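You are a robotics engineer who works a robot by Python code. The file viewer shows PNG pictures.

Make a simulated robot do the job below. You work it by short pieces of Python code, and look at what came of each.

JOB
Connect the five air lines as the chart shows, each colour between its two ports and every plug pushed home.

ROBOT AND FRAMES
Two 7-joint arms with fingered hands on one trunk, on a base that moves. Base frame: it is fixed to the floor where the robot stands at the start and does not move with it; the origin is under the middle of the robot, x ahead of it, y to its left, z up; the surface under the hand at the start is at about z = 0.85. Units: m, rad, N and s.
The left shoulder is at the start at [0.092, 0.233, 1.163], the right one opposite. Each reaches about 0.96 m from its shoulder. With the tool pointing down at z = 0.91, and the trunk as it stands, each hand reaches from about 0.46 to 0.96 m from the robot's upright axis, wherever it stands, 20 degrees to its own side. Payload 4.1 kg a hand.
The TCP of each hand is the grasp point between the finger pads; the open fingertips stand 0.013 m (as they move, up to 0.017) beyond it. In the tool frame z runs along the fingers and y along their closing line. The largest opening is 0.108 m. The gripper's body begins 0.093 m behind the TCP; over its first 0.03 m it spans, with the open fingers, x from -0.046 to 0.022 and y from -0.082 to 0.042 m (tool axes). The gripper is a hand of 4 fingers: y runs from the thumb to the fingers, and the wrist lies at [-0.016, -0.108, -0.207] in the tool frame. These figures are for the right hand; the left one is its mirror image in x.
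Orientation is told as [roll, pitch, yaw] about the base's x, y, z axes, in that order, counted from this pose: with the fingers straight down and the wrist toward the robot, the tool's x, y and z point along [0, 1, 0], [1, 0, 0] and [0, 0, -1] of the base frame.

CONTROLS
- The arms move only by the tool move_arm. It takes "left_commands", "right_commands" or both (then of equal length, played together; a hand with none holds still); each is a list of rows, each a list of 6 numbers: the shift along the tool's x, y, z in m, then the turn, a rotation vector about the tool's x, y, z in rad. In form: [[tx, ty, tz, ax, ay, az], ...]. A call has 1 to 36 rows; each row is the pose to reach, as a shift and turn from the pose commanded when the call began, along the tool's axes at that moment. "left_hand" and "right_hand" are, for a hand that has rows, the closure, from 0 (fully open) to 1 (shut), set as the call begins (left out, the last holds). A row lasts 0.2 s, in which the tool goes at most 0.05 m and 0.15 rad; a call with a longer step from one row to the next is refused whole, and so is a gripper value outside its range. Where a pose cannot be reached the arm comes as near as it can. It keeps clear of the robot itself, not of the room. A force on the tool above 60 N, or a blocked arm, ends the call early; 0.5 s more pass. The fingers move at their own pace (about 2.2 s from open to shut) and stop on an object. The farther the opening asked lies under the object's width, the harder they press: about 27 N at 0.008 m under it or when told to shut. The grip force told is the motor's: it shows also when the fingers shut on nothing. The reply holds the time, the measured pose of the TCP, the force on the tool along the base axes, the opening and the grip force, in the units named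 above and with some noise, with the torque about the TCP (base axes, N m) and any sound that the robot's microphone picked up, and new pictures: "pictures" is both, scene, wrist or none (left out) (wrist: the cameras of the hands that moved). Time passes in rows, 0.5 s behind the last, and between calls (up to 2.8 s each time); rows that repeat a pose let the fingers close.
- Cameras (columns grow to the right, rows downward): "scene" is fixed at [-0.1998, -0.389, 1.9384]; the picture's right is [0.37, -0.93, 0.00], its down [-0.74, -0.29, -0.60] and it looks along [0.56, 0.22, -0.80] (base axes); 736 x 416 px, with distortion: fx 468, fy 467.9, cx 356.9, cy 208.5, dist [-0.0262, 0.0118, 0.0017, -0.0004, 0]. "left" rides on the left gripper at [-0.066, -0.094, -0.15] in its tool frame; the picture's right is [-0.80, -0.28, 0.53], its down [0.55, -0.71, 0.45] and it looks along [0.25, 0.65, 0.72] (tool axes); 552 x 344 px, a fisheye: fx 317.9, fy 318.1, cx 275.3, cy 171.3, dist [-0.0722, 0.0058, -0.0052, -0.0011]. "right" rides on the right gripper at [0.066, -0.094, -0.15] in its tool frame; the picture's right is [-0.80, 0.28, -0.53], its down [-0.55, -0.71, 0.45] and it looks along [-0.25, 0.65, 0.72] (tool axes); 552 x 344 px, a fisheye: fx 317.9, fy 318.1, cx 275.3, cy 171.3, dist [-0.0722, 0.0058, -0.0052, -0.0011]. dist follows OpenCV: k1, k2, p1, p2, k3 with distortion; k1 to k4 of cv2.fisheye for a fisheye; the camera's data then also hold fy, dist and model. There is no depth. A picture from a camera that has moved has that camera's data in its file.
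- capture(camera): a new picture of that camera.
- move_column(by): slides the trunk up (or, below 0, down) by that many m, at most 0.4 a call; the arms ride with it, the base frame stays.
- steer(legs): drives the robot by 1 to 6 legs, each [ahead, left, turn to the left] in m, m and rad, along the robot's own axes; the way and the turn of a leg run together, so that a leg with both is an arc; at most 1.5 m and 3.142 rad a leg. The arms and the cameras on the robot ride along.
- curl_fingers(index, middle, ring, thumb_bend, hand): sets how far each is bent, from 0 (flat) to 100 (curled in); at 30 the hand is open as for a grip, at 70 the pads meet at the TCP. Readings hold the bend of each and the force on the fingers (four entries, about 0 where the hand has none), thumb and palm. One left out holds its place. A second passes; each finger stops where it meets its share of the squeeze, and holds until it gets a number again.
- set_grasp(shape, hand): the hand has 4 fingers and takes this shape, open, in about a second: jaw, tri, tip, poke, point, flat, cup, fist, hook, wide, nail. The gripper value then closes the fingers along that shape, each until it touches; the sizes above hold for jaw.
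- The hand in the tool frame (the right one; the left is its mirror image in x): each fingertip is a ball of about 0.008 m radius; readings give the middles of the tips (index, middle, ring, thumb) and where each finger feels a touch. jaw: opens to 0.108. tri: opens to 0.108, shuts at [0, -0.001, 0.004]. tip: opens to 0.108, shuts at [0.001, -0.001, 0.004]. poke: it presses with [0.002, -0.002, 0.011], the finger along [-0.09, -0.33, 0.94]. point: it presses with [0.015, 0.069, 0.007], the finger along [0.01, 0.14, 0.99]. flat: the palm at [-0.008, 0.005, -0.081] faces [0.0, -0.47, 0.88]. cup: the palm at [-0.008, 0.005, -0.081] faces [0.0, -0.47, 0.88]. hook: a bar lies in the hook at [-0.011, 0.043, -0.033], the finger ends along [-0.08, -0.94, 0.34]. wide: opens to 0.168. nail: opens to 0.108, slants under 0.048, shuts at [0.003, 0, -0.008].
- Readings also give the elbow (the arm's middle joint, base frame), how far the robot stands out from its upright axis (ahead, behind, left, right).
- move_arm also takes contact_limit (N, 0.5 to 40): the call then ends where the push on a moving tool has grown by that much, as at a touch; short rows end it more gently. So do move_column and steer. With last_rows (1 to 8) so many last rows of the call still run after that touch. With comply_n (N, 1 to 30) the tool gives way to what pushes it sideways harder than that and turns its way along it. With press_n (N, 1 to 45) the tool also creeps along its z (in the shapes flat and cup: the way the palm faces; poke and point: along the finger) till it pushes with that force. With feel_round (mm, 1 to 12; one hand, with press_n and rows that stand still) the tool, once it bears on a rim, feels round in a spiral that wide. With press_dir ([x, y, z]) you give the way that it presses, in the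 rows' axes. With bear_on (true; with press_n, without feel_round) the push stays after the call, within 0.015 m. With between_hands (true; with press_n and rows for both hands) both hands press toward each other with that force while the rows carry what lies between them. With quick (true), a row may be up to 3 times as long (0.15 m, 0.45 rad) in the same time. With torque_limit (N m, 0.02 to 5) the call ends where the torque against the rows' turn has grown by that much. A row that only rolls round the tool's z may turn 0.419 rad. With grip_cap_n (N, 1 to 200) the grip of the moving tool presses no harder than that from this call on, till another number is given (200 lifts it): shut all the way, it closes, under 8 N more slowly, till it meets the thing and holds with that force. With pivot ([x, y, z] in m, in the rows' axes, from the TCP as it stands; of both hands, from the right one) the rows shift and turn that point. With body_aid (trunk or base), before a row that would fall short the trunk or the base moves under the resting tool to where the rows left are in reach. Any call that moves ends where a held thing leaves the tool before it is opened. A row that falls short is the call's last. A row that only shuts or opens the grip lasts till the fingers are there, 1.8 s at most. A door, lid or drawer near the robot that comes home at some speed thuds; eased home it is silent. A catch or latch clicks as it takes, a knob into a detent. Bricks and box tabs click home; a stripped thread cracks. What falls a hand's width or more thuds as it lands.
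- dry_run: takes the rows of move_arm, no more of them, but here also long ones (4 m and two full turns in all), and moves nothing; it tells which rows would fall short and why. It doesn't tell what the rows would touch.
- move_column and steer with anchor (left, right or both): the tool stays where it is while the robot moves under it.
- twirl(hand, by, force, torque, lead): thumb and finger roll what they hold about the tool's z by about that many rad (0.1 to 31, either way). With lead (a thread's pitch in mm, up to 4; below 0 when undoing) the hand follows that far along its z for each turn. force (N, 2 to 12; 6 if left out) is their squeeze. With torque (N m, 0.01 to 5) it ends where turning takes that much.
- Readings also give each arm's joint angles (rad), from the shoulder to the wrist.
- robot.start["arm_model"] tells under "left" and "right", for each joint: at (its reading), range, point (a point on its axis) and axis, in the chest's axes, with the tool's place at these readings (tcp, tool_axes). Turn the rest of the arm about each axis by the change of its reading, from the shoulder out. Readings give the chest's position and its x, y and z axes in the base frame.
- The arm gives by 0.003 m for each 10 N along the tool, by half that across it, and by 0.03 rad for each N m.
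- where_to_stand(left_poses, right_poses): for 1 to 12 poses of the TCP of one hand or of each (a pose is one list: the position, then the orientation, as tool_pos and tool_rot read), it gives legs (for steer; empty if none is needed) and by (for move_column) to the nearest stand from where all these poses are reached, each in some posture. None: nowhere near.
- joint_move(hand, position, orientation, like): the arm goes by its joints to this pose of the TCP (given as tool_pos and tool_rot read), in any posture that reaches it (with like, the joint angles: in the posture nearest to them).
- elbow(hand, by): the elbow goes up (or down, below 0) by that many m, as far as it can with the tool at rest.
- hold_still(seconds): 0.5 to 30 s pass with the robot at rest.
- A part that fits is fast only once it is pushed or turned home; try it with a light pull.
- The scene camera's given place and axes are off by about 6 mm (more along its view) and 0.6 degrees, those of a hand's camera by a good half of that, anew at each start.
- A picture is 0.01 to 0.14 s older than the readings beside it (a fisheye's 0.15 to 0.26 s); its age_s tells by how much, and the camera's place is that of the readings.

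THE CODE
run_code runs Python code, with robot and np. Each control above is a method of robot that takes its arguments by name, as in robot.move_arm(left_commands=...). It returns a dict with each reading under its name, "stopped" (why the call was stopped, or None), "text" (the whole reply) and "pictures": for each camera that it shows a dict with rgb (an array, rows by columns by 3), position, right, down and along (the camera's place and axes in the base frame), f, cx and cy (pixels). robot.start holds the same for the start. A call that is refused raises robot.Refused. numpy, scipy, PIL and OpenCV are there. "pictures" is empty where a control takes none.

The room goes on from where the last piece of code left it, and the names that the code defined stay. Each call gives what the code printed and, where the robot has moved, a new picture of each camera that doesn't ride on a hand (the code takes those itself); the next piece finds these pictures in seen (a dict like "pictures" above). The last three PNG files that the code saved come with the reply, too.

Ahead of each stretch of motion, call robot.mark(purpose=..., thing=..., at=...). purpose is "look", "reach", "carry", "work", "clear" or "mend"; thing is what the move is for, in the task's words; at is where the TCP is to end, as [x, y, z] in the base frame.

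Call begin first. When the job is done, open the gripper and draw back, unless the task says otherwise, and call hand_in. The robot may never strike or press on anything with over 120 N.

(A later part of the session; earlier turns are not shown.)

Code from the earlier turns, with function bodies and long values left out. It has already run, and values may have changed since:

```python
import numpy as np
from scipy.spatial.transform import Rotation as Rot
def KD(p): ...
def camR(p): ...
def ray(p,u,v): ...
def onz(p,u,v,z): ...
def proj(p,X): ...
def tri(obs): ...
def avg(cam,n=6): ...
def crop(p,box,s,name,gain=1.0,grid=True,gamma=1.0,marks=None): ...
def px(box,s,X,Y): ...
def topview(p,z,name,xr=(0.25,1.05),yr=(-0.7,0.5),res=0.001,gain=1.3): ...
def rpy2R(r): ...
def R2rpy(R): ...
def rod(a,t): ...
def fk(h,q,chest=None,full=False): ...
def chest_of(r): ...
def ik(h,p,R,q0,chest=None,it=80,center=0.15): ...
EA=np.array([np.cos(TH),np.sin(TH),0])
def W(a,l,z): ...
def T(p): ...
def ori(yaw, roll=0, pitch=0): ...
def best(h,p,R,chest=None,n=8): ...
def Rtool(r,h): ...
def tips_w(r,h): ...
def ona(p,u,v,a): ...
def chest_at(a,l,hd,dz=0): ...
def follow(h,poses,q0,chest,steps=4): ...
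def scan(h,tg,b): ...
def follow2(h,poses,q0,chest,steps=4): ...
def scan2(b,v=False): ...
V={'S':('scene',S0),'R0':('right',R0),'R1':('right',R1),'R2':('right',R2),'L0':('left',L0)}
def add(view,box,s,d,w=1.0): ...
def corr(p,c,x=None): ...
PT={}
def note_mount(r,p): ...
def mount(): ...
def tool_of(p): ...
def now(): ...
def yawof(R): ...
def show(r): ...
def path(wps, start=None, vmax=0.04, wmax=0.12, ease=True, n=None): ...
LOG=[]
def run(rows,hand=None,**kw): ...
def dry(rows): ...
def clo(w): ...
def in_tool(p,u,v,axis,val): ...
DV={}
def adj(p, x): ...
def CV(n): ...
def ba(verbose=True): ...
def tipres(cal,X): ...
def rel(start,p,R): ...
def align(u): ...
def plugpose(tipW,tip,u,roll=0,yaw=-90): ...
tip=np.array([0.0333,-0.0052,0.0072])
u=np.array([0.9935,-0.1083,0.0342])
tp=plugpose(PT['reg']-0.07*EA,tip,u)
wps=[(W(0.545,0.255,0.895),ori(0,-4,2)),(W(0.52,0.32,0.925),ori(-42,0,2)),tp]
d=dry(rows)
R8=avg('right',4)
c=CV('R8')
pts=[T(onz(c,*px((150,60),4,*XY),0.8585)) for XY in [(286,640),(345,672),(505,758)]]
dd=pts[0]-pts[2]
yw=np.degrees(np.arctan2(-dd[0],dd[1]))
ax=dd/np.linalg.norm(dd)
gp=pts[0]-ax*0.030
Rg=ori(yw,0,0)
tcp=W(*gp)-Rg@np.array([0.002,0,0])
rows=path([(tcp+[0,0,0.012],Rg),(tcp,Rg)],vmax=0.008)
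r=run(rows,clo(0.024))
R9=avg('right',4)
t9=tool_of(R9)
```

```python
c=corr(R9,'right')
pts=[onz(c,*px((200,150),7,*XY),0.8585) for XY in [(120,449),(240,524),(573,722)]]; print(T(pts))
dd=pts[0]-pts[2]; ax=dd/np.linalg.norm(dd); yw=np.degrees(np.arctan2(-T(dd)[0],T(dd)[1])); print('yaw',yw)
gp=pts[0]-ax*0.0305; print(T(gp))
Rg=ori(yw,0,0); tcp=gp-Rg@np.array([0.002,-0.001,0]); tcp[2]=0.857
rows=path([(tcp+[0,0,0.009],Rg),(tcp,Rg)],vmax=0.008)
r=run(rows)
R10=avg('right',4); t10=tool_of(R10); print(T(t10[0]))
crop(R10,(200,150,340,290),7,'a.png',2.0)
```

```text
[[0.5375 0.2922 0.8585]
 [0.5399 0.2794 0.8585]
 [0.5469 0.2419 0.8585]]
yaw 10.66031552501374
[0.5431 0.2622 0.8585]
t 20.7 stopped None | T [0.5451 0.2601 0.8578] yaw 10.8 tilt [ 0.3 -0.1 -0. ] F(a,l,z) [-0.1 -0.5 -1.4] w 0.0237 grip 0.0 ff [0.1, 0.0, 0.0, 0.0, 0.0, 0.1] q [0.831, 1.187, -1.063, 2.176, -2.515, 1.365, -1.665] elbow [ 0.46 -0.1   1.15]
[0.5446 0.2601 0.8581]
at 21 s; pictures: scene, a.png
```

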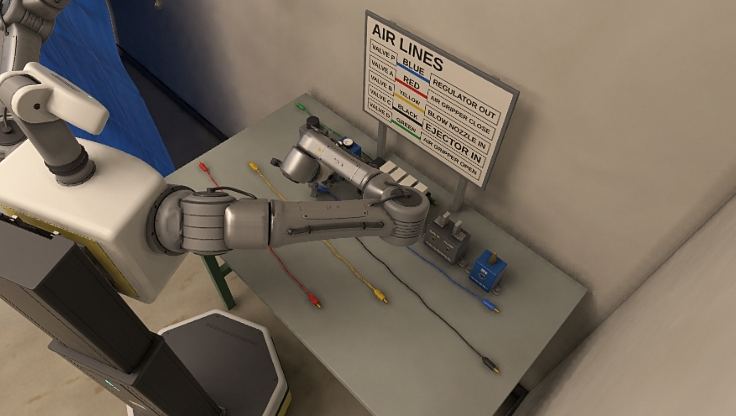

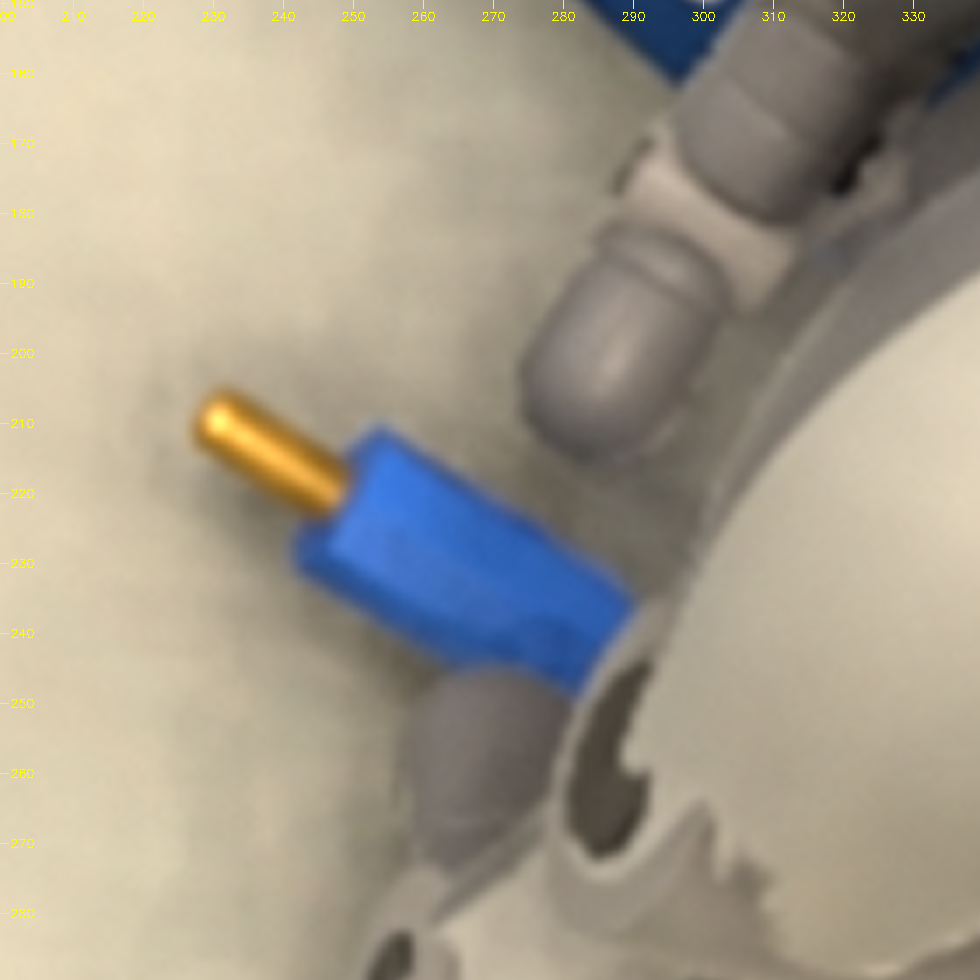

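```python
r=run([[0]*6]*4,press_n=3); print(r['right_fingertips']); print(T(now()[0]))
r=run([[0]*6]*4,1.0,press_n=3,grip_cap_n=5); print(r['right_fingertips'],r['right_bend'])
R11=avg('right',4); t11=tool_of(R11); print(T(t11[0]))
crop(R11,(200,150,340,290),7,'a.png',2.0,marks=proj(corr(R11,'right'),t11[0]+np.array(r['right_fingertips'])@t11[1].T))
```

```text
t 21.8 stopped None | T [0.543  0.2605 0.8536] yaw 10.8 tilt [ 0.3 -0.1 -0. ] F(a,l,z) [-0.2  0.2 -0.1] w 0.0237 grip 0.0 ff [0.0, 0.0, 0.1, 0.1, 0.1, 0.0] q [0.826, 1.182, -1.066, 2.173, -2.525, 1.361, -1.662] elbow [ 0.46 -0.1   1.15]
[[0.0024, 0.0201, -0.0073], [-0.01, -0.0037, -0.051], [-0.0267, -0.008, -0.0597], [0.0001, -0.0209, -0.0088]]
[0.5444 0.2612 0.8538]
t 24.0 stopped None | T [0.543  0.2602 0.8537] yaw 10.8 tilt [ 0.2 -0.1 -0. ] F(a,l,z) [0.3 1.1 3.3] w 0.0082 grip 5.3 ff [5.5, 0.0, 0.1, 0.1, 5.2, 0.0] q [0.826, 1.182, -1.066, 2.173, -2.527, 1.361, -1.662] elbow [ 0.46 -0.1   1.15]
right_touch [[0.0031, 0.0046, -0.0062], None, None, [-0.0003, -0.0077, -0.0042]]
[[0.0025, 0.0102, -0.0069], [-0.0089, -0.0031, -0.0606], [-0.027, -0.0064, -0.0691], [0.0011, -0.014, -0.0091]] [73.0, 100.0, 100.0, 29.0]
[0.5443 0.2608 0.8539]
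at 24 s; pictures: scene, a.png
```

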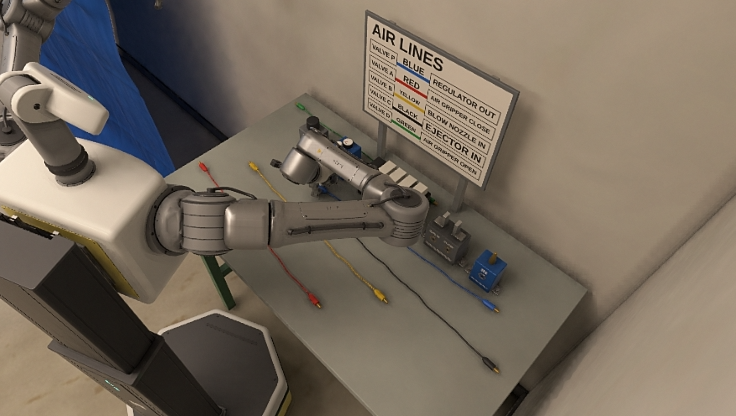

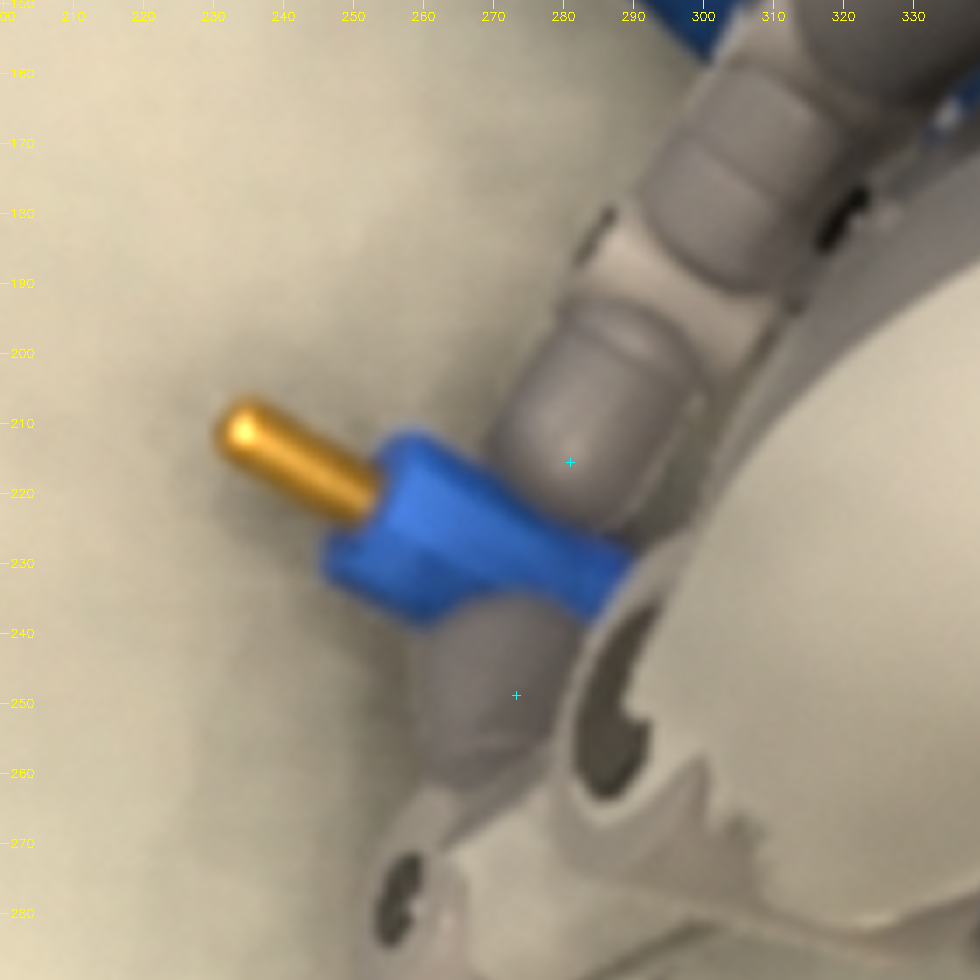

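```python
robot.mark(purpose='carry',thing='blue air line, left plug to REGULATOR OUT',at=W(0.594,0.404,0.896).tolist())
r=run([[0]*6,[0,0,-0.004,0,0,0],[0,0,-0.012,0,0,0],[0,0,-0.02,0,0,0],[0,0,-0.028,0,0,0]],1.0,grip_cap_n=14); print(r['right_fingertips'],r['right_bend'])
R12=avg('right',6); t12=tool_of(R12); print(T(t12[0]))
crop(R12,(200,150,340,290),7,'a.png',2.0,marks=proj(corr(R12,'right'),t12[0]+np.array(r['right_fingertips'])@t12[1].T))
crop(R12,(0,0,552,344),2.5,'b.png',1.5)
```

```text
t 25.5 stopped None | T [0.5427 0.2602 0.8805] yaw 10.8 tilt [ 0.2 -0.1 -0. ] F(a,l,z) [ 0.5 -0.2 -0.5] w 0.0075 grip 13.9 ff [11.9, 0.1, 0.0, 0.1, 11.4, 0.0] q [0.862, 1.211, -1.042, 2.203, -2.464, 1.388, -1.672] elbow [ 0.46 -0.11  1.16]
right_touch [[0.0008, 0.006, -0.005], None, None, [-0.0018, -0.0076, -0.003]]
[[0.0023, 0.0095, -0.0079], [-0.0084, -0.0025, -0.0624], [-0.0272, -0.0051, -0.0714], [0.0017, -0.0126, -0.0088]] [73.0, 100.0, 100.0, 29.0]
[0.5439 0.2599 0.8813]
at 25 s; pictures: scene, a.png, b.png
```

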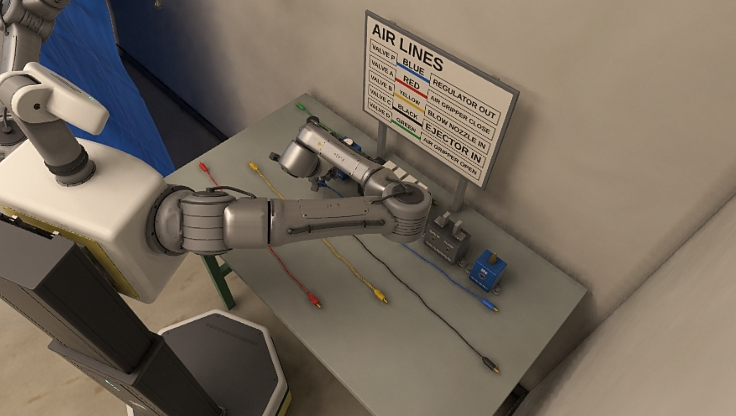

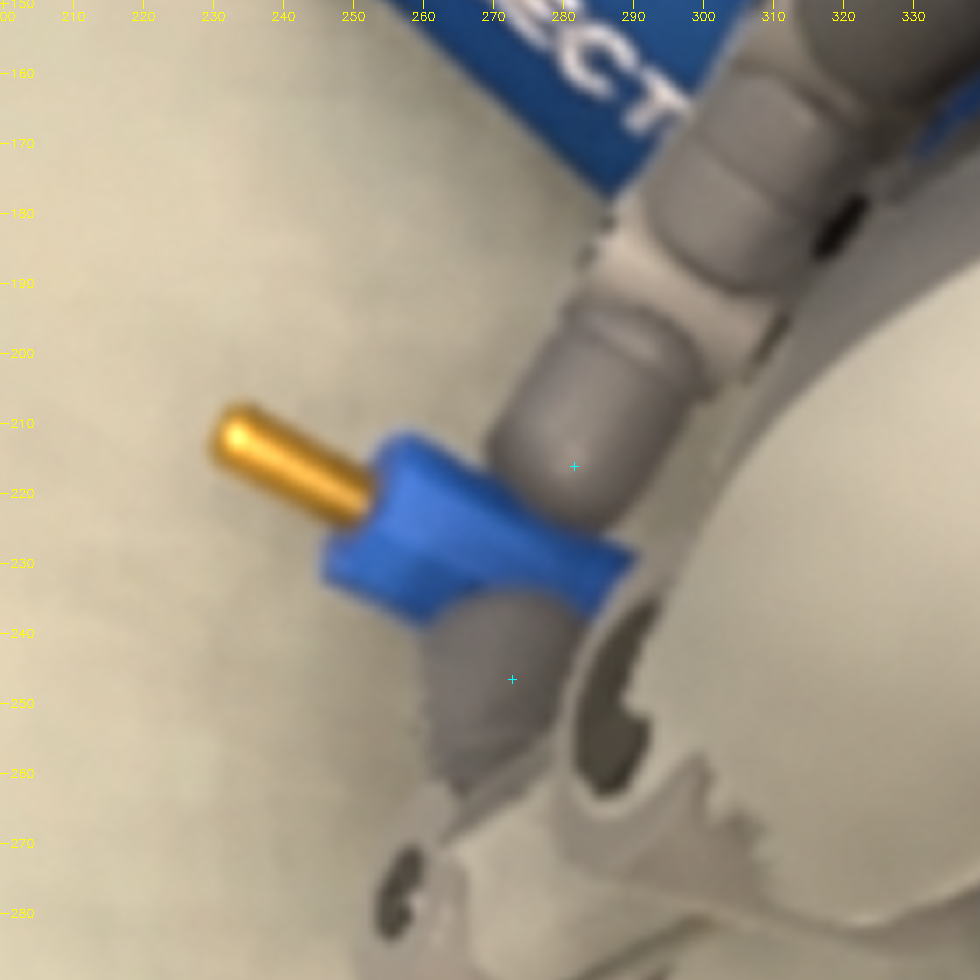

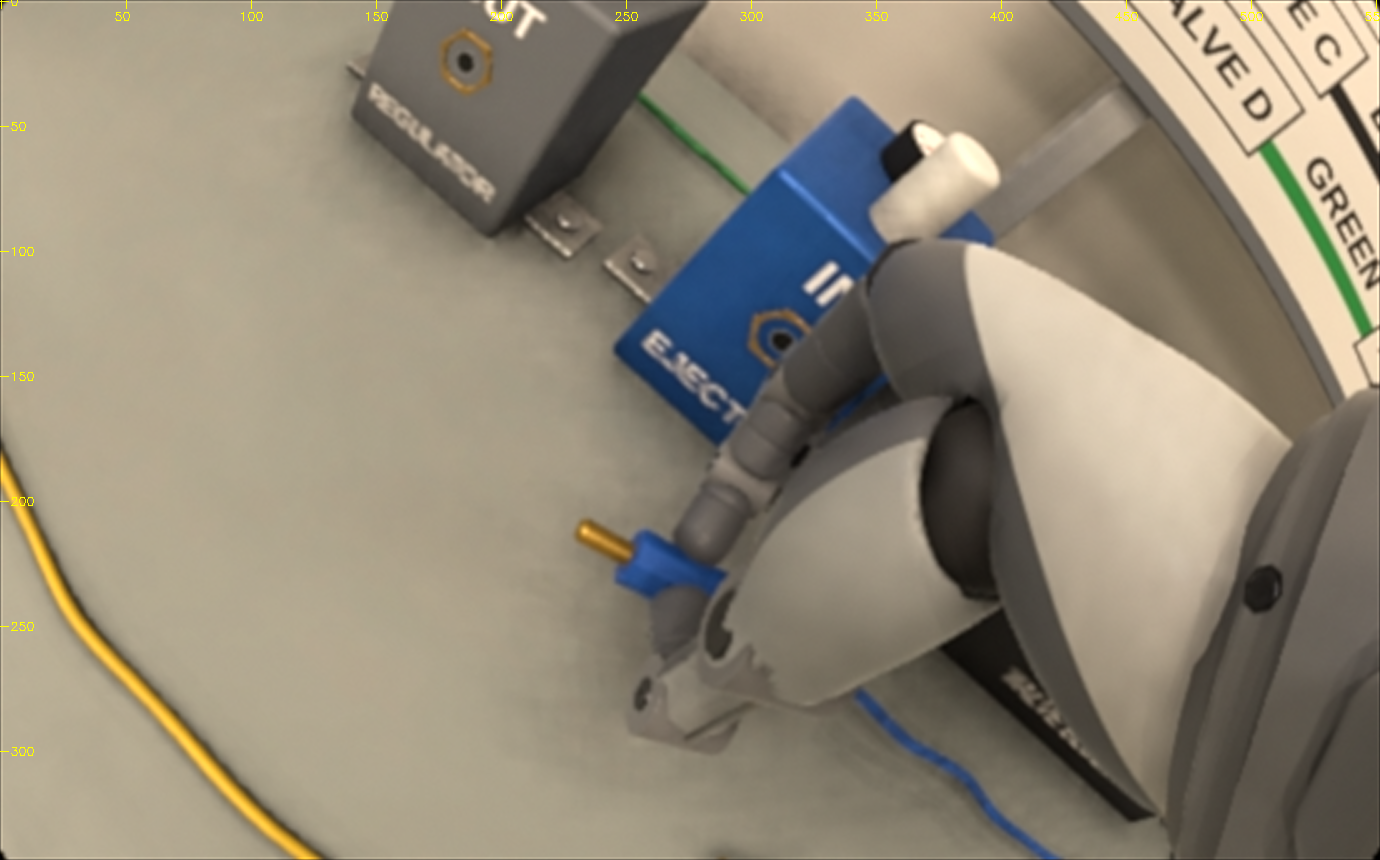

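```python
c=corr(R11,'right')
for z in (0.8585,0.8595):
    pts=[ (onz(c,*px((200,150),7,*XY),z)-t11[0])@t11[1] for XY in [(226,424),(368,503)]]
    print(z,pts,(pts[0]-pts[1])/np.linalg.norm(pts[0]-pts[1]))
print([in_tool(R12,*px((200,150),7,*XY),2,-0.0055) for XY in [(220,428),(362,506),(408,432),(632,556),(322,575),(420,630)]])
add('R12',(0,0),2.5,dict(reg=(465,62),ej=(782,341),rBFR=(491,238),rBFL=(349,115),eBFL=(611,351),eTBL=(853,94),bolt1=(565,220),bolt2=(641,260),vBFR=(1130,821)),0.7); V['R12']=('right',R12)
ba(); print(T(PT['reg']),T(PT['ej']))
tip=np.array([0.031,-0.003,-0.0052]); u=np.array([1,-0.05,0.01])
tp=plugpose(PT['reg']-0.065*EA,tip,u); print(T(tp[0]))
wps=[(W(0.53,0.32,0.91),ori(-38,0,0)),tp]
rows=path(wps,vmax=0.025); rows.append(rows[-1]); d=dry(rows)
```

```text
0.8585 [array([ 0.0313, -0.0036, -0.0046]), array([ 0.0175, -0.0028, -0.0046])] [ 0.9984 -0.0566 -0.0012]
0.8595 [array([ 0.0316, -0.0042, -0.0056]), array([ 0.0178, -0.0034, -0.0056])] [ 0.9984 -0.0566 -0.0012]
[array([ 0.0318, -0.0047, -0.0055]), array([ 0.0181, -0.0038, -0.0055]), array([ 0.0168,  0.0049, -0.0055]), array([-0.0069,  0.0063, -0.0055]), array([ 0.019 , -0.0114, -0.0055]), array([ 0.0095, -0.0112, -0.0055])]
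right [ 0.001  -0.0019 -0.0063 -0.0017 -0.0019  0.0038] sd [0.0006 0.0007 0.0021 0.0027 0.0022 0.002 ]
{'S': 0.27, 'R0': 0.38, 'R1': 0.31, 'R2': 0.33, 'L0': 0.36, 'R3': 0.24, 'R4': 0.2, 'R7': 0.38, 'R8': 0.27, 'R12': 0.31}
{'R0': [0.1, -0.2, -0.2], 'R1': [-0.2, -0.0, 0.1], 'R2': [-0.1, 0.1, -0.3], 'L0': [-0.0, -0.0, -0.0], 'R3': [0.3, -0.0, 0.5], 'R4': [-0.5, 0.0, -0.1], 'R7': [0.9, 0.7, 0.4], 'R8': [0.5, -0.7, -0.1], 'R12': [-0.8, 0.2, -0.3]}
[0.6105 0.4039 0.9024] [0.611  0.2792 0.9034]
[0.5144 0.4024 0.8969]
20 rows; every row is in reach
right fingertips at the last pose, as now bent (base frame): [[0.632, 0.149, 0.905], [0.626, 0.165, 0.96], [0.611, 0.176, 0.967], [0.641, 0.17, 0.906]]
at 25 s; pictures: scene
```

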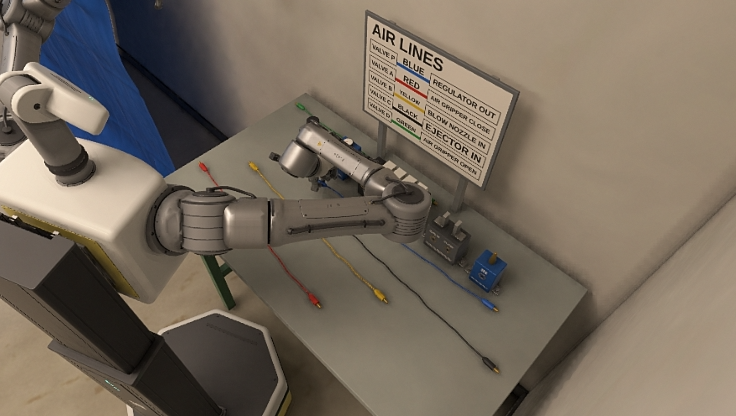

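```python
r=run(rows); print(r['right_fingertips'])
R13=avg('right',8); V['R13']=('right',R13); t13=tool_of(R13); print(T(t13[0]))
crop(R13,(170,130,330,290),6.5,'a.png',2.0)
crop(R13,(0,0,552,344),2.5,'b.png',1.5,marks=proj(CV('R13'),np.array(list(PT.values()))))
```

```text
t 30.7 stopped None | T [0.5146 0.4042 0.8983] yaw -92.8 tilt [ 0.   0.7 -0. ] F(a,l,z) [-0.6 -0.4  0.3] w 0.0076 grip 13.3 ff [12.3, 0.1, 0.0, 0.0, 12.1, 0.0] q [1.443, 0.546, -1.576, 1.375, -1.56, 1.883, 0.014] elbow [0.52 0.2  1.22]
right_touch [[0.0021, 0.0064, -0.0055], None, None, [-0.002, -0.0065, -0.0032]]
[[0.0033, 0.0107, -0.007], [-0.0084, -0.0025, -0.0624], [-0.0272, -0.0051, -0.0714], [0.0017, -0.0126, -0.0088]]
[0.5133 0.4037 0.899 ]
at 31 s; pictures: scene, a.png, b.png
```

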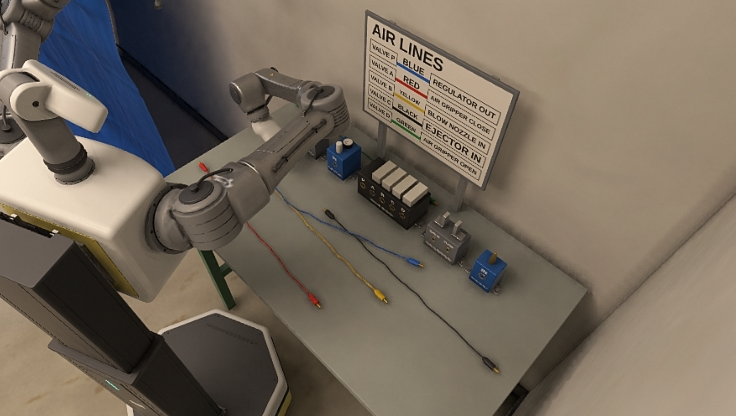

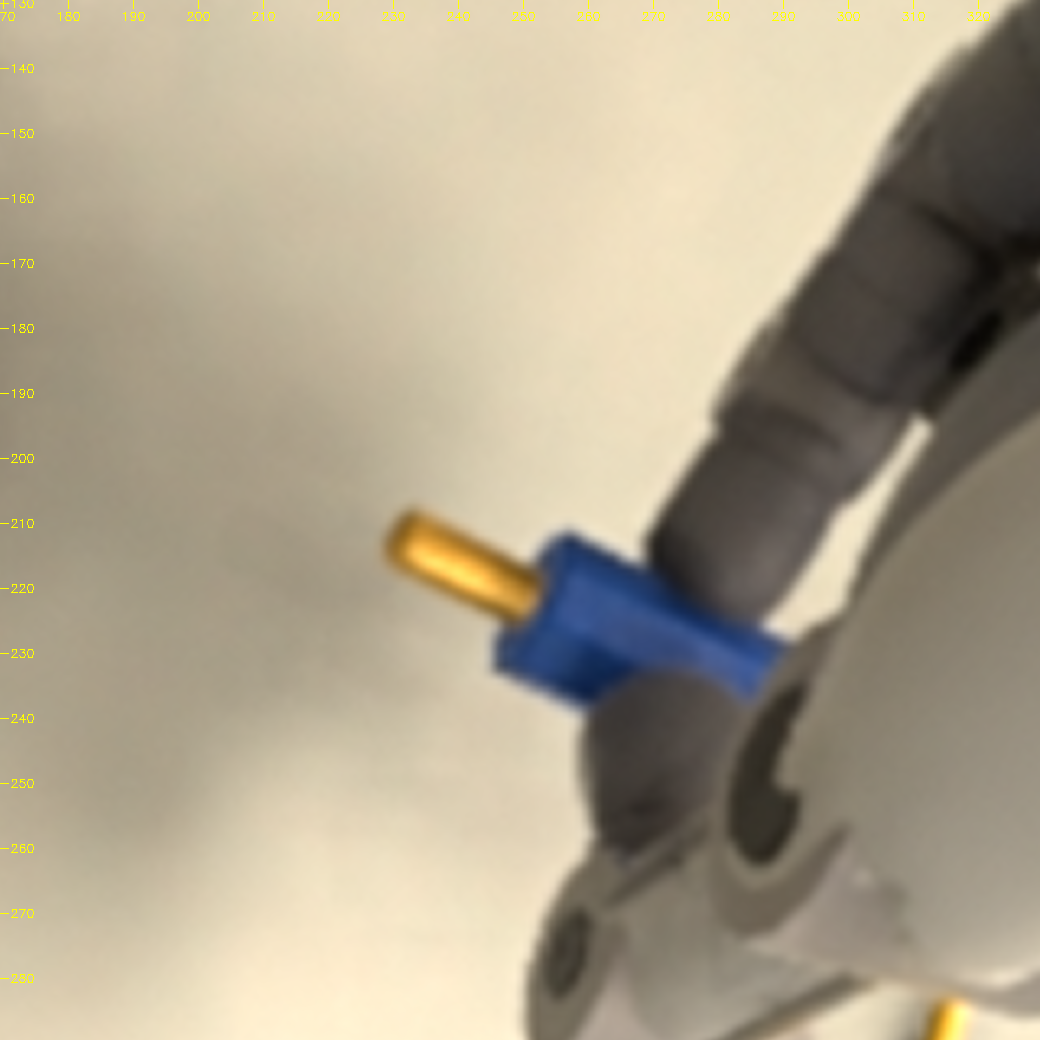

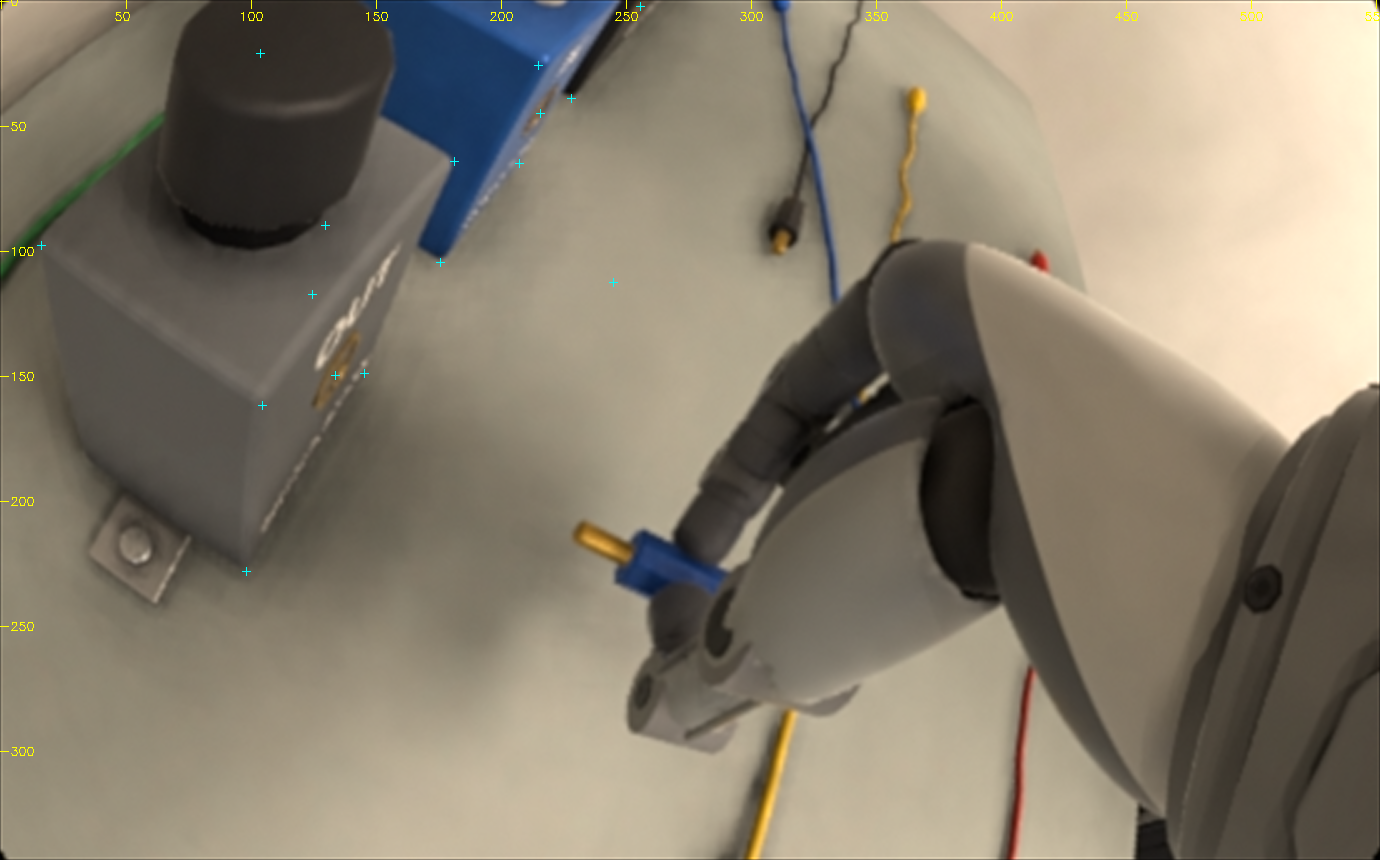

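```python
crop(R13,(90,90,190,190),10,'a.png',2.2,marks=proj(CV('R13'),np.array([PT['reg']])))
crop(R13,(0,0,250,250),4.4,'b.png',2.2)
```

```text
at 31 s; pictures: a.png, b.png
```

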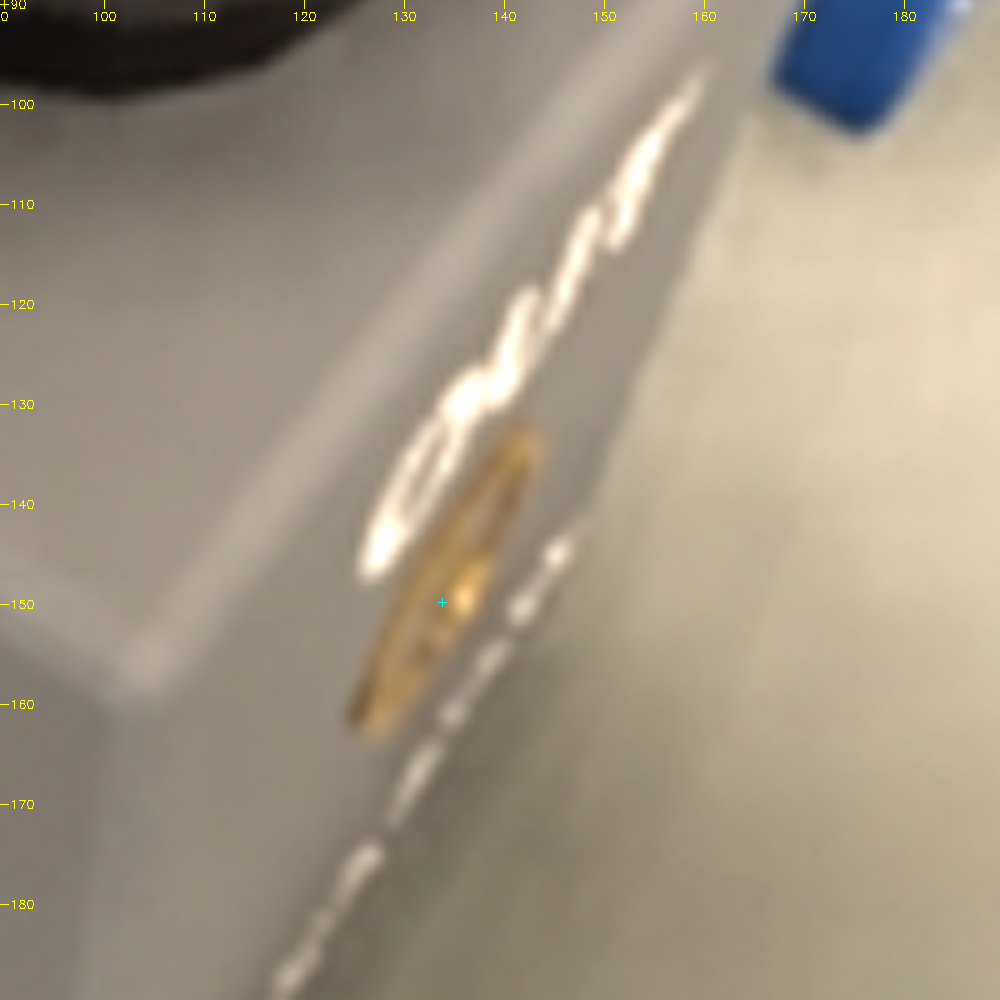

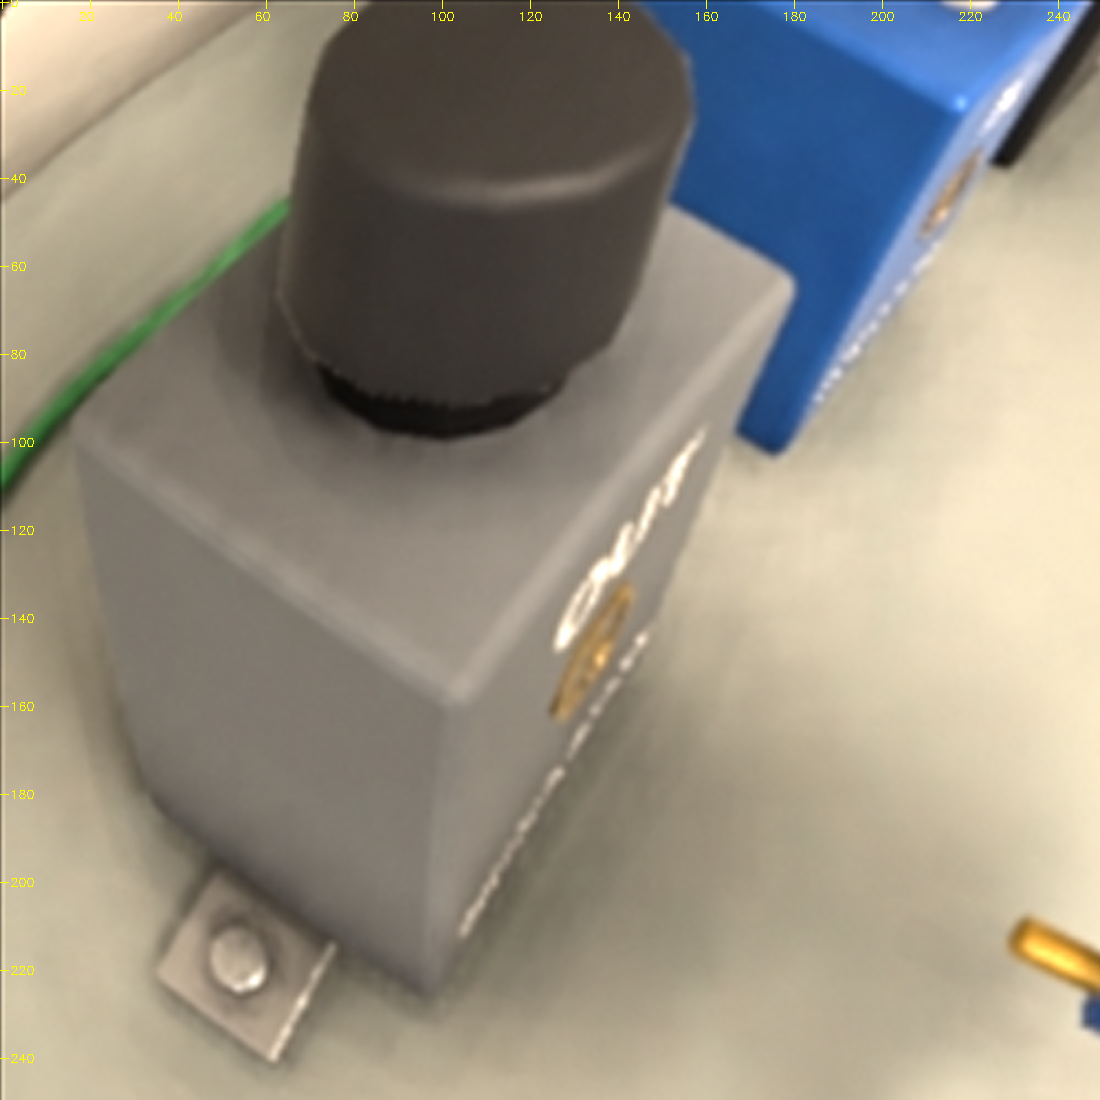

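```python
add('R13',(90,90),10,dict(reg=(449,579)),1.3)
add('R13',(0,0),4.4,dict(rTFL=(455,699),rTFR=(798,283),rTBL=(69,424),rBFL=(428,1000),eBFL=(778,460),eTFL=(962,106),ej=(949,194),vBFL=(1007,169)),0.6)
ba(); print(T(PT['reg']),T(PT['ej']))
print([in_tool(R13,*px((170,130),6.5,*XY),2,-0.0055) for XY in [(396,528),(535,601),(568,531),(790,645),(493,667),(585,710)]])
print(T(tool_of(adj(R13,DV['R13']))[0]))
```

```text
right [ 0.0011 -0.0016 -0.0058 -0.001  -0.0024  0.0037] sd [0.0006 0.0006 0.0009 0.0025 0.002  0.0019]
{'S': 0.26, 'R0': 0.35, 'R1': 0.33, 'R2': 0.37, 'L0': 0.38, 'R3': 0.25, 'R4': 0.2, 'R7': 0.39, 'R8': 0.26, 'R12': 0.31, 'R13': 0.3}
{'R0': [0.1, -0.2, -0.2], 'R1': [-0.3, -0.1, 0.2], 'R2': [-0.2, 0.0, -0.3], 'L0': [-0.1, -0.0, -0.1], 'R3': [0.4, -0.0, 0.5], 'R4': [-0.5, 0.0, 0.1], 'R7': [1.0, 0.6, 0.5], 'R8': [0.6, -0.8, 0.0], 'R12': [-0.7, 0.2, -0.2], 'R13': [-0.1, 0.3, -0.6]}
  big R2 eTFL [-0.9  1. ]
[0.6102 0.4034 0.9026] [0.6115 0.279  0.9029]
[array([ 0.0317, -0.0053, -0.0055]), array([ 0.0174, -0.0041, -0.0055]), array([ 0.017 ,  0.0041, -0.0055]), array([-0.0078,  0.0065, -0.0055]), array([ 0.0187, -0.0121, -0.0055]), array([ 0.0094, -0.0111, -0.0055])]
[0.5131 0.404  0.8984]
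at 31 s; pictures: none, as the robot has not moved
```

```python
tip=np.array([0.0317,-0.0050,-0.0050]); u=np.array([1,-0.085,0.0])
s0=tool_of(adj(R13,DV['R13']))
tp=plugpose(PT['reg']-0.010*EA,tip,u)
rows=path([tp],start=s0,vmax=0.02); rows.append(rows[-1])
r=run(rows)
R14=avg('right',8); V['R14']=('right',R14); t14=tool_of(R14); print(T(t14[0]),T(tp[0]))
crop(R14,(100,80,340,320),4.5,'a.png',2.2,marks=proj(CV('R14'),np.array(list(PT.values()))))
crop(R14,(0,0,552,344),2.5,'b.png',1.5,marks=proj(CV('R14'),np.array(list(PT.values()))))
```

```text
t 32.4 stopped None | T [0.5703 0.3991 0.8967] yaw -95.2 tilt [0.2 0.2 0. ] F(a,l,z) [-0.6 -0.6  0.3] w 0.0069 grip 13.3 ff [12.2, 0.1, 0.1, 0.0, 12.1, 0.1] q [1.524, 0.552, -1.717, 1.206, -1.471, 1.798, -0.143] elbow [0.52 0.2  1.24]
right_touch [[0.0012, 0.0059, -0.0056], None, None, [-0.0021, -0.0069, -0.0022]]
[0.5699 0.3985 0.8962] [0.5682 0.4011 0.8976]
at 32 s; pictures: scene, a.png, b.png
```

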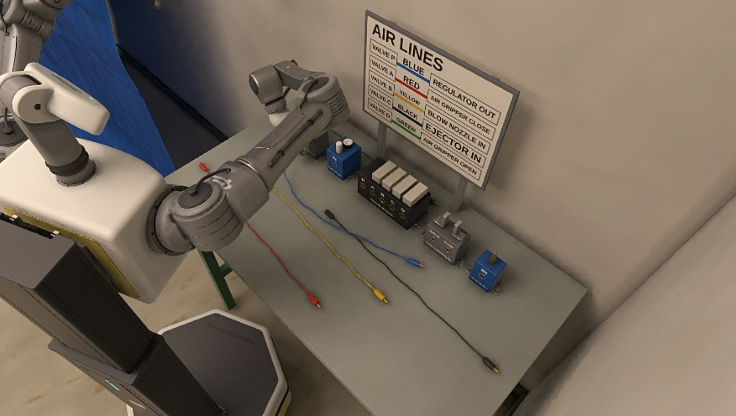

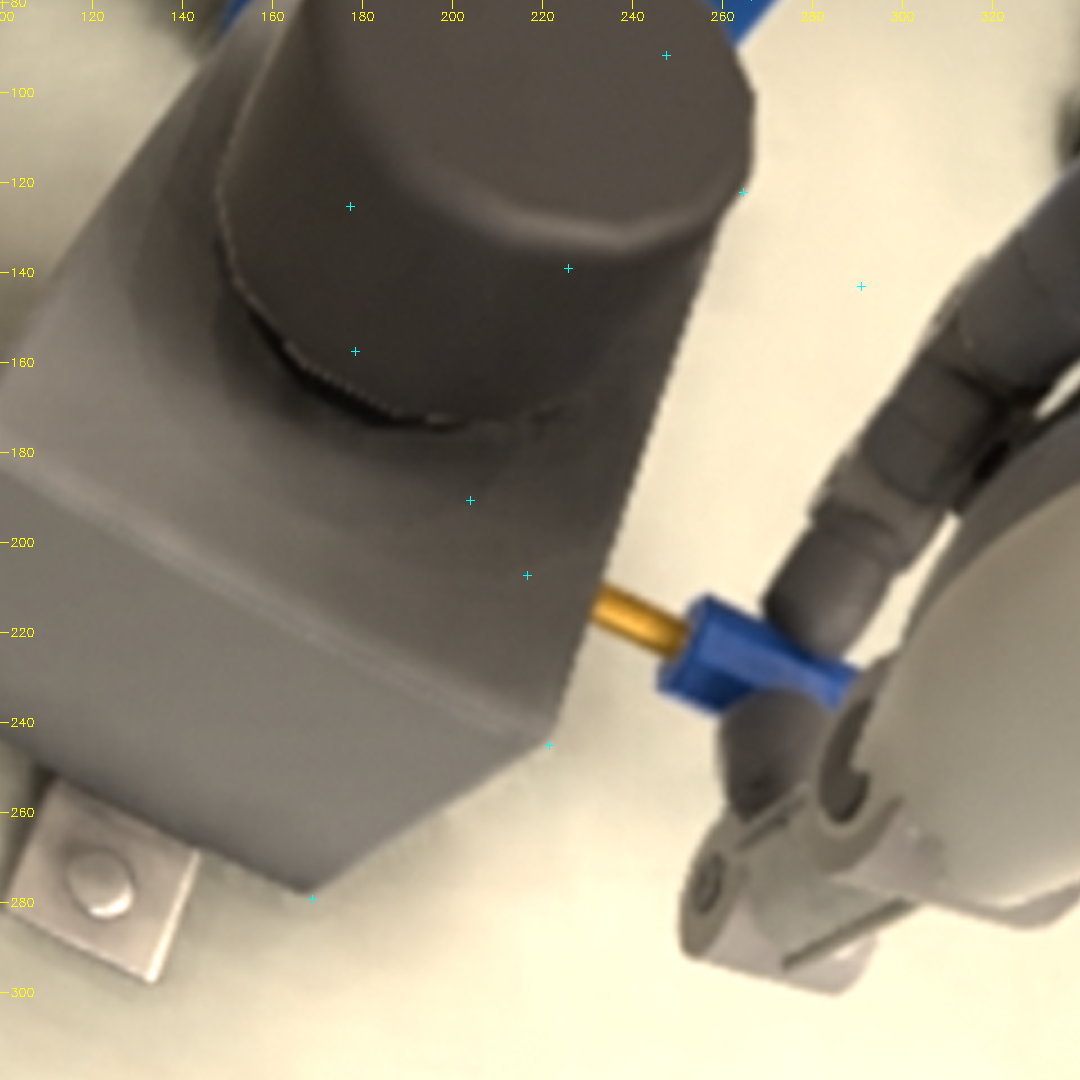

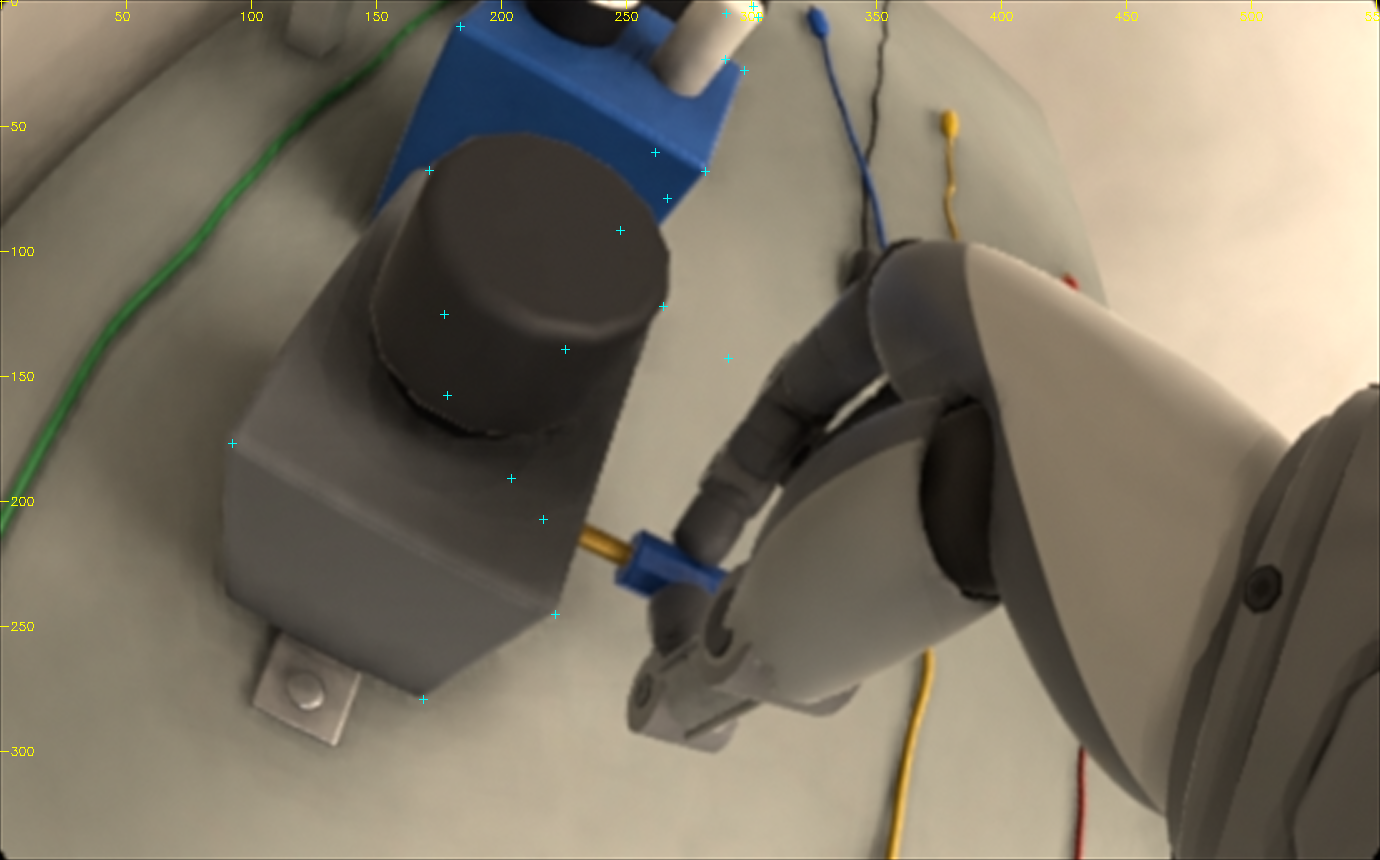

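```python
def est():
    p,R=now(); r=LOG[-1]
    return (p+np.array(r['right_tool_pos']))/2,Rot.from_matrix([R,Rtool(r,'right')]).mean().as_matrix()
def tiperr(port):
    p,R=est(); return np.round(T(p+R@tip-port)*1000,1)
print(tiperr(PT['reg']))
robot.mark(purpose='work',thing='blue air line, plug into REGULATOR OUT',at=plugpose(PT['reg']+0.014*EA,tip,u)[0].tolist())
s0=est()
rows=[rel(s0,*plugpose(PT['reg']+d*EA,tip,u)) for d in np.r_[-0.007,np.arange(-0.0055,0.008,0.0012)]]
r=run(rows,contact_limit=4); print(tiperr(PT['reg']),r['right_wrist_torque'])
R15=avg('right',4)
crop(R15,(200,150,340,290),7,'a.png',2.4)
```

```text
[-8.1 -2.5 -1. ]
t 35.5 stopped stopped in row 13 (right hand): the force on the tool changed by as much as was asked; the commanded pose now lies on the row's line, as far along as the tool got | T [0.5815 0.4023 0.8985] yaw -94.7 tilt [0.1 0.3 0. ] F(a,l,z) [-3.  -0.4  1.1] w 0.0058 grip 14.4 ff [11.8, 0.0, 0.0, 0.1, 11.5, 0.1] q [1.529, 0.539, -1.719, 1.154, -1.48, 1.803, -0.194] elbow [0.52 0.21 1.24]
right_touch [[0.0026, 0.0059, -0.0056], None, None, [-0.0017, -0.0068, -0.0013]]
[3.3 1.2 1. ] [0.0, -0.03, -0.04]
at 36 s; pictures: scene, a.png
```

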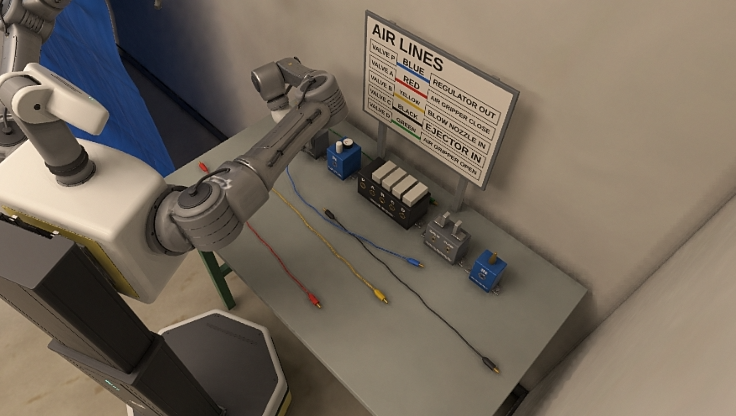

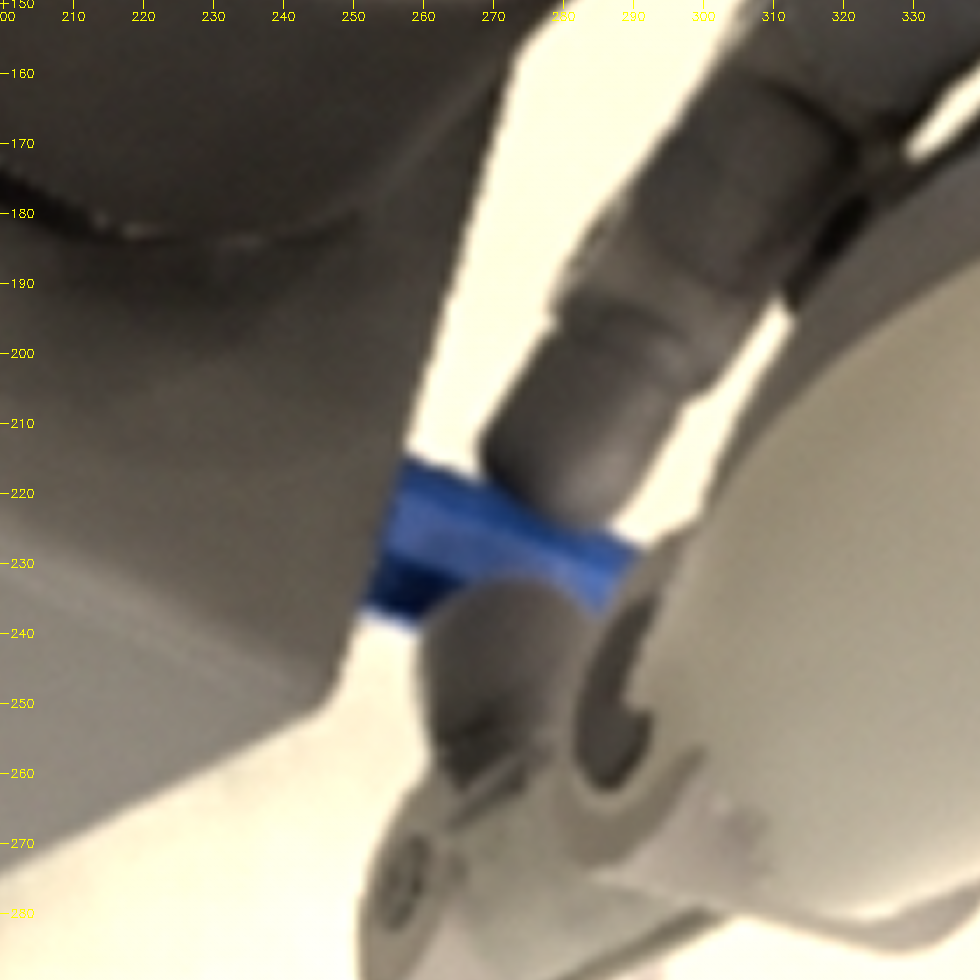

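```python
r=robot.hold_still(seconds=1.0); show(r); LOG.append(r); print(r['right_wrist_torque'],r['right_fingertips']); print(tiperr(PT['reg']))
R15=avg('right',8); V['R15']=('right',R15)
crop(R15,(235,190,305,260),14,'a.png',2.6,marks=proj(CV('R15'),np.array([PT['reg'],PT['rTFL']])))
crop(R14,(225,190,305,260),14,'b.png',2.6,marks=proj(CV('R14'),np.array([PT['reg'],PT['rTFL']])))
Lx=avg('left',6); crop(Lx,(430,120,552,300),6,'c.png',1.8)
```

```text
t 36.5 stopped None | T [0.5815 0.4023 0.8985] yaw -94.7 tilt [0.1 0.3 0. ] F(a,l,z) [-2.5 -1.8 -0.4] w 0.0067 grip 14.1 ff [12.2, 0.1, 0.1, 0.1, 11.8, 0.0] q [1.529, 0.539, -1.719, 1.154, -1.48, 1.803, -0.194] elbow [0.52 0.21 1.24]
right_touch [[0.0023, 0.006, -0.0052], None, None, [-0.0025, -0.0067, -0.0024]]
[-0.01, 0.0, -0.03] [[0.0033, 0.0107, -0.007], [-0.0084, -0.0025, -0.0624], [-0.0272, -0.0051, -0.0714], [0.0012, -0.0125, -0.0096]]
[3.2 1.2 1. ]
at 37 s; pictures: scene, a.png, b.png, c.png
```

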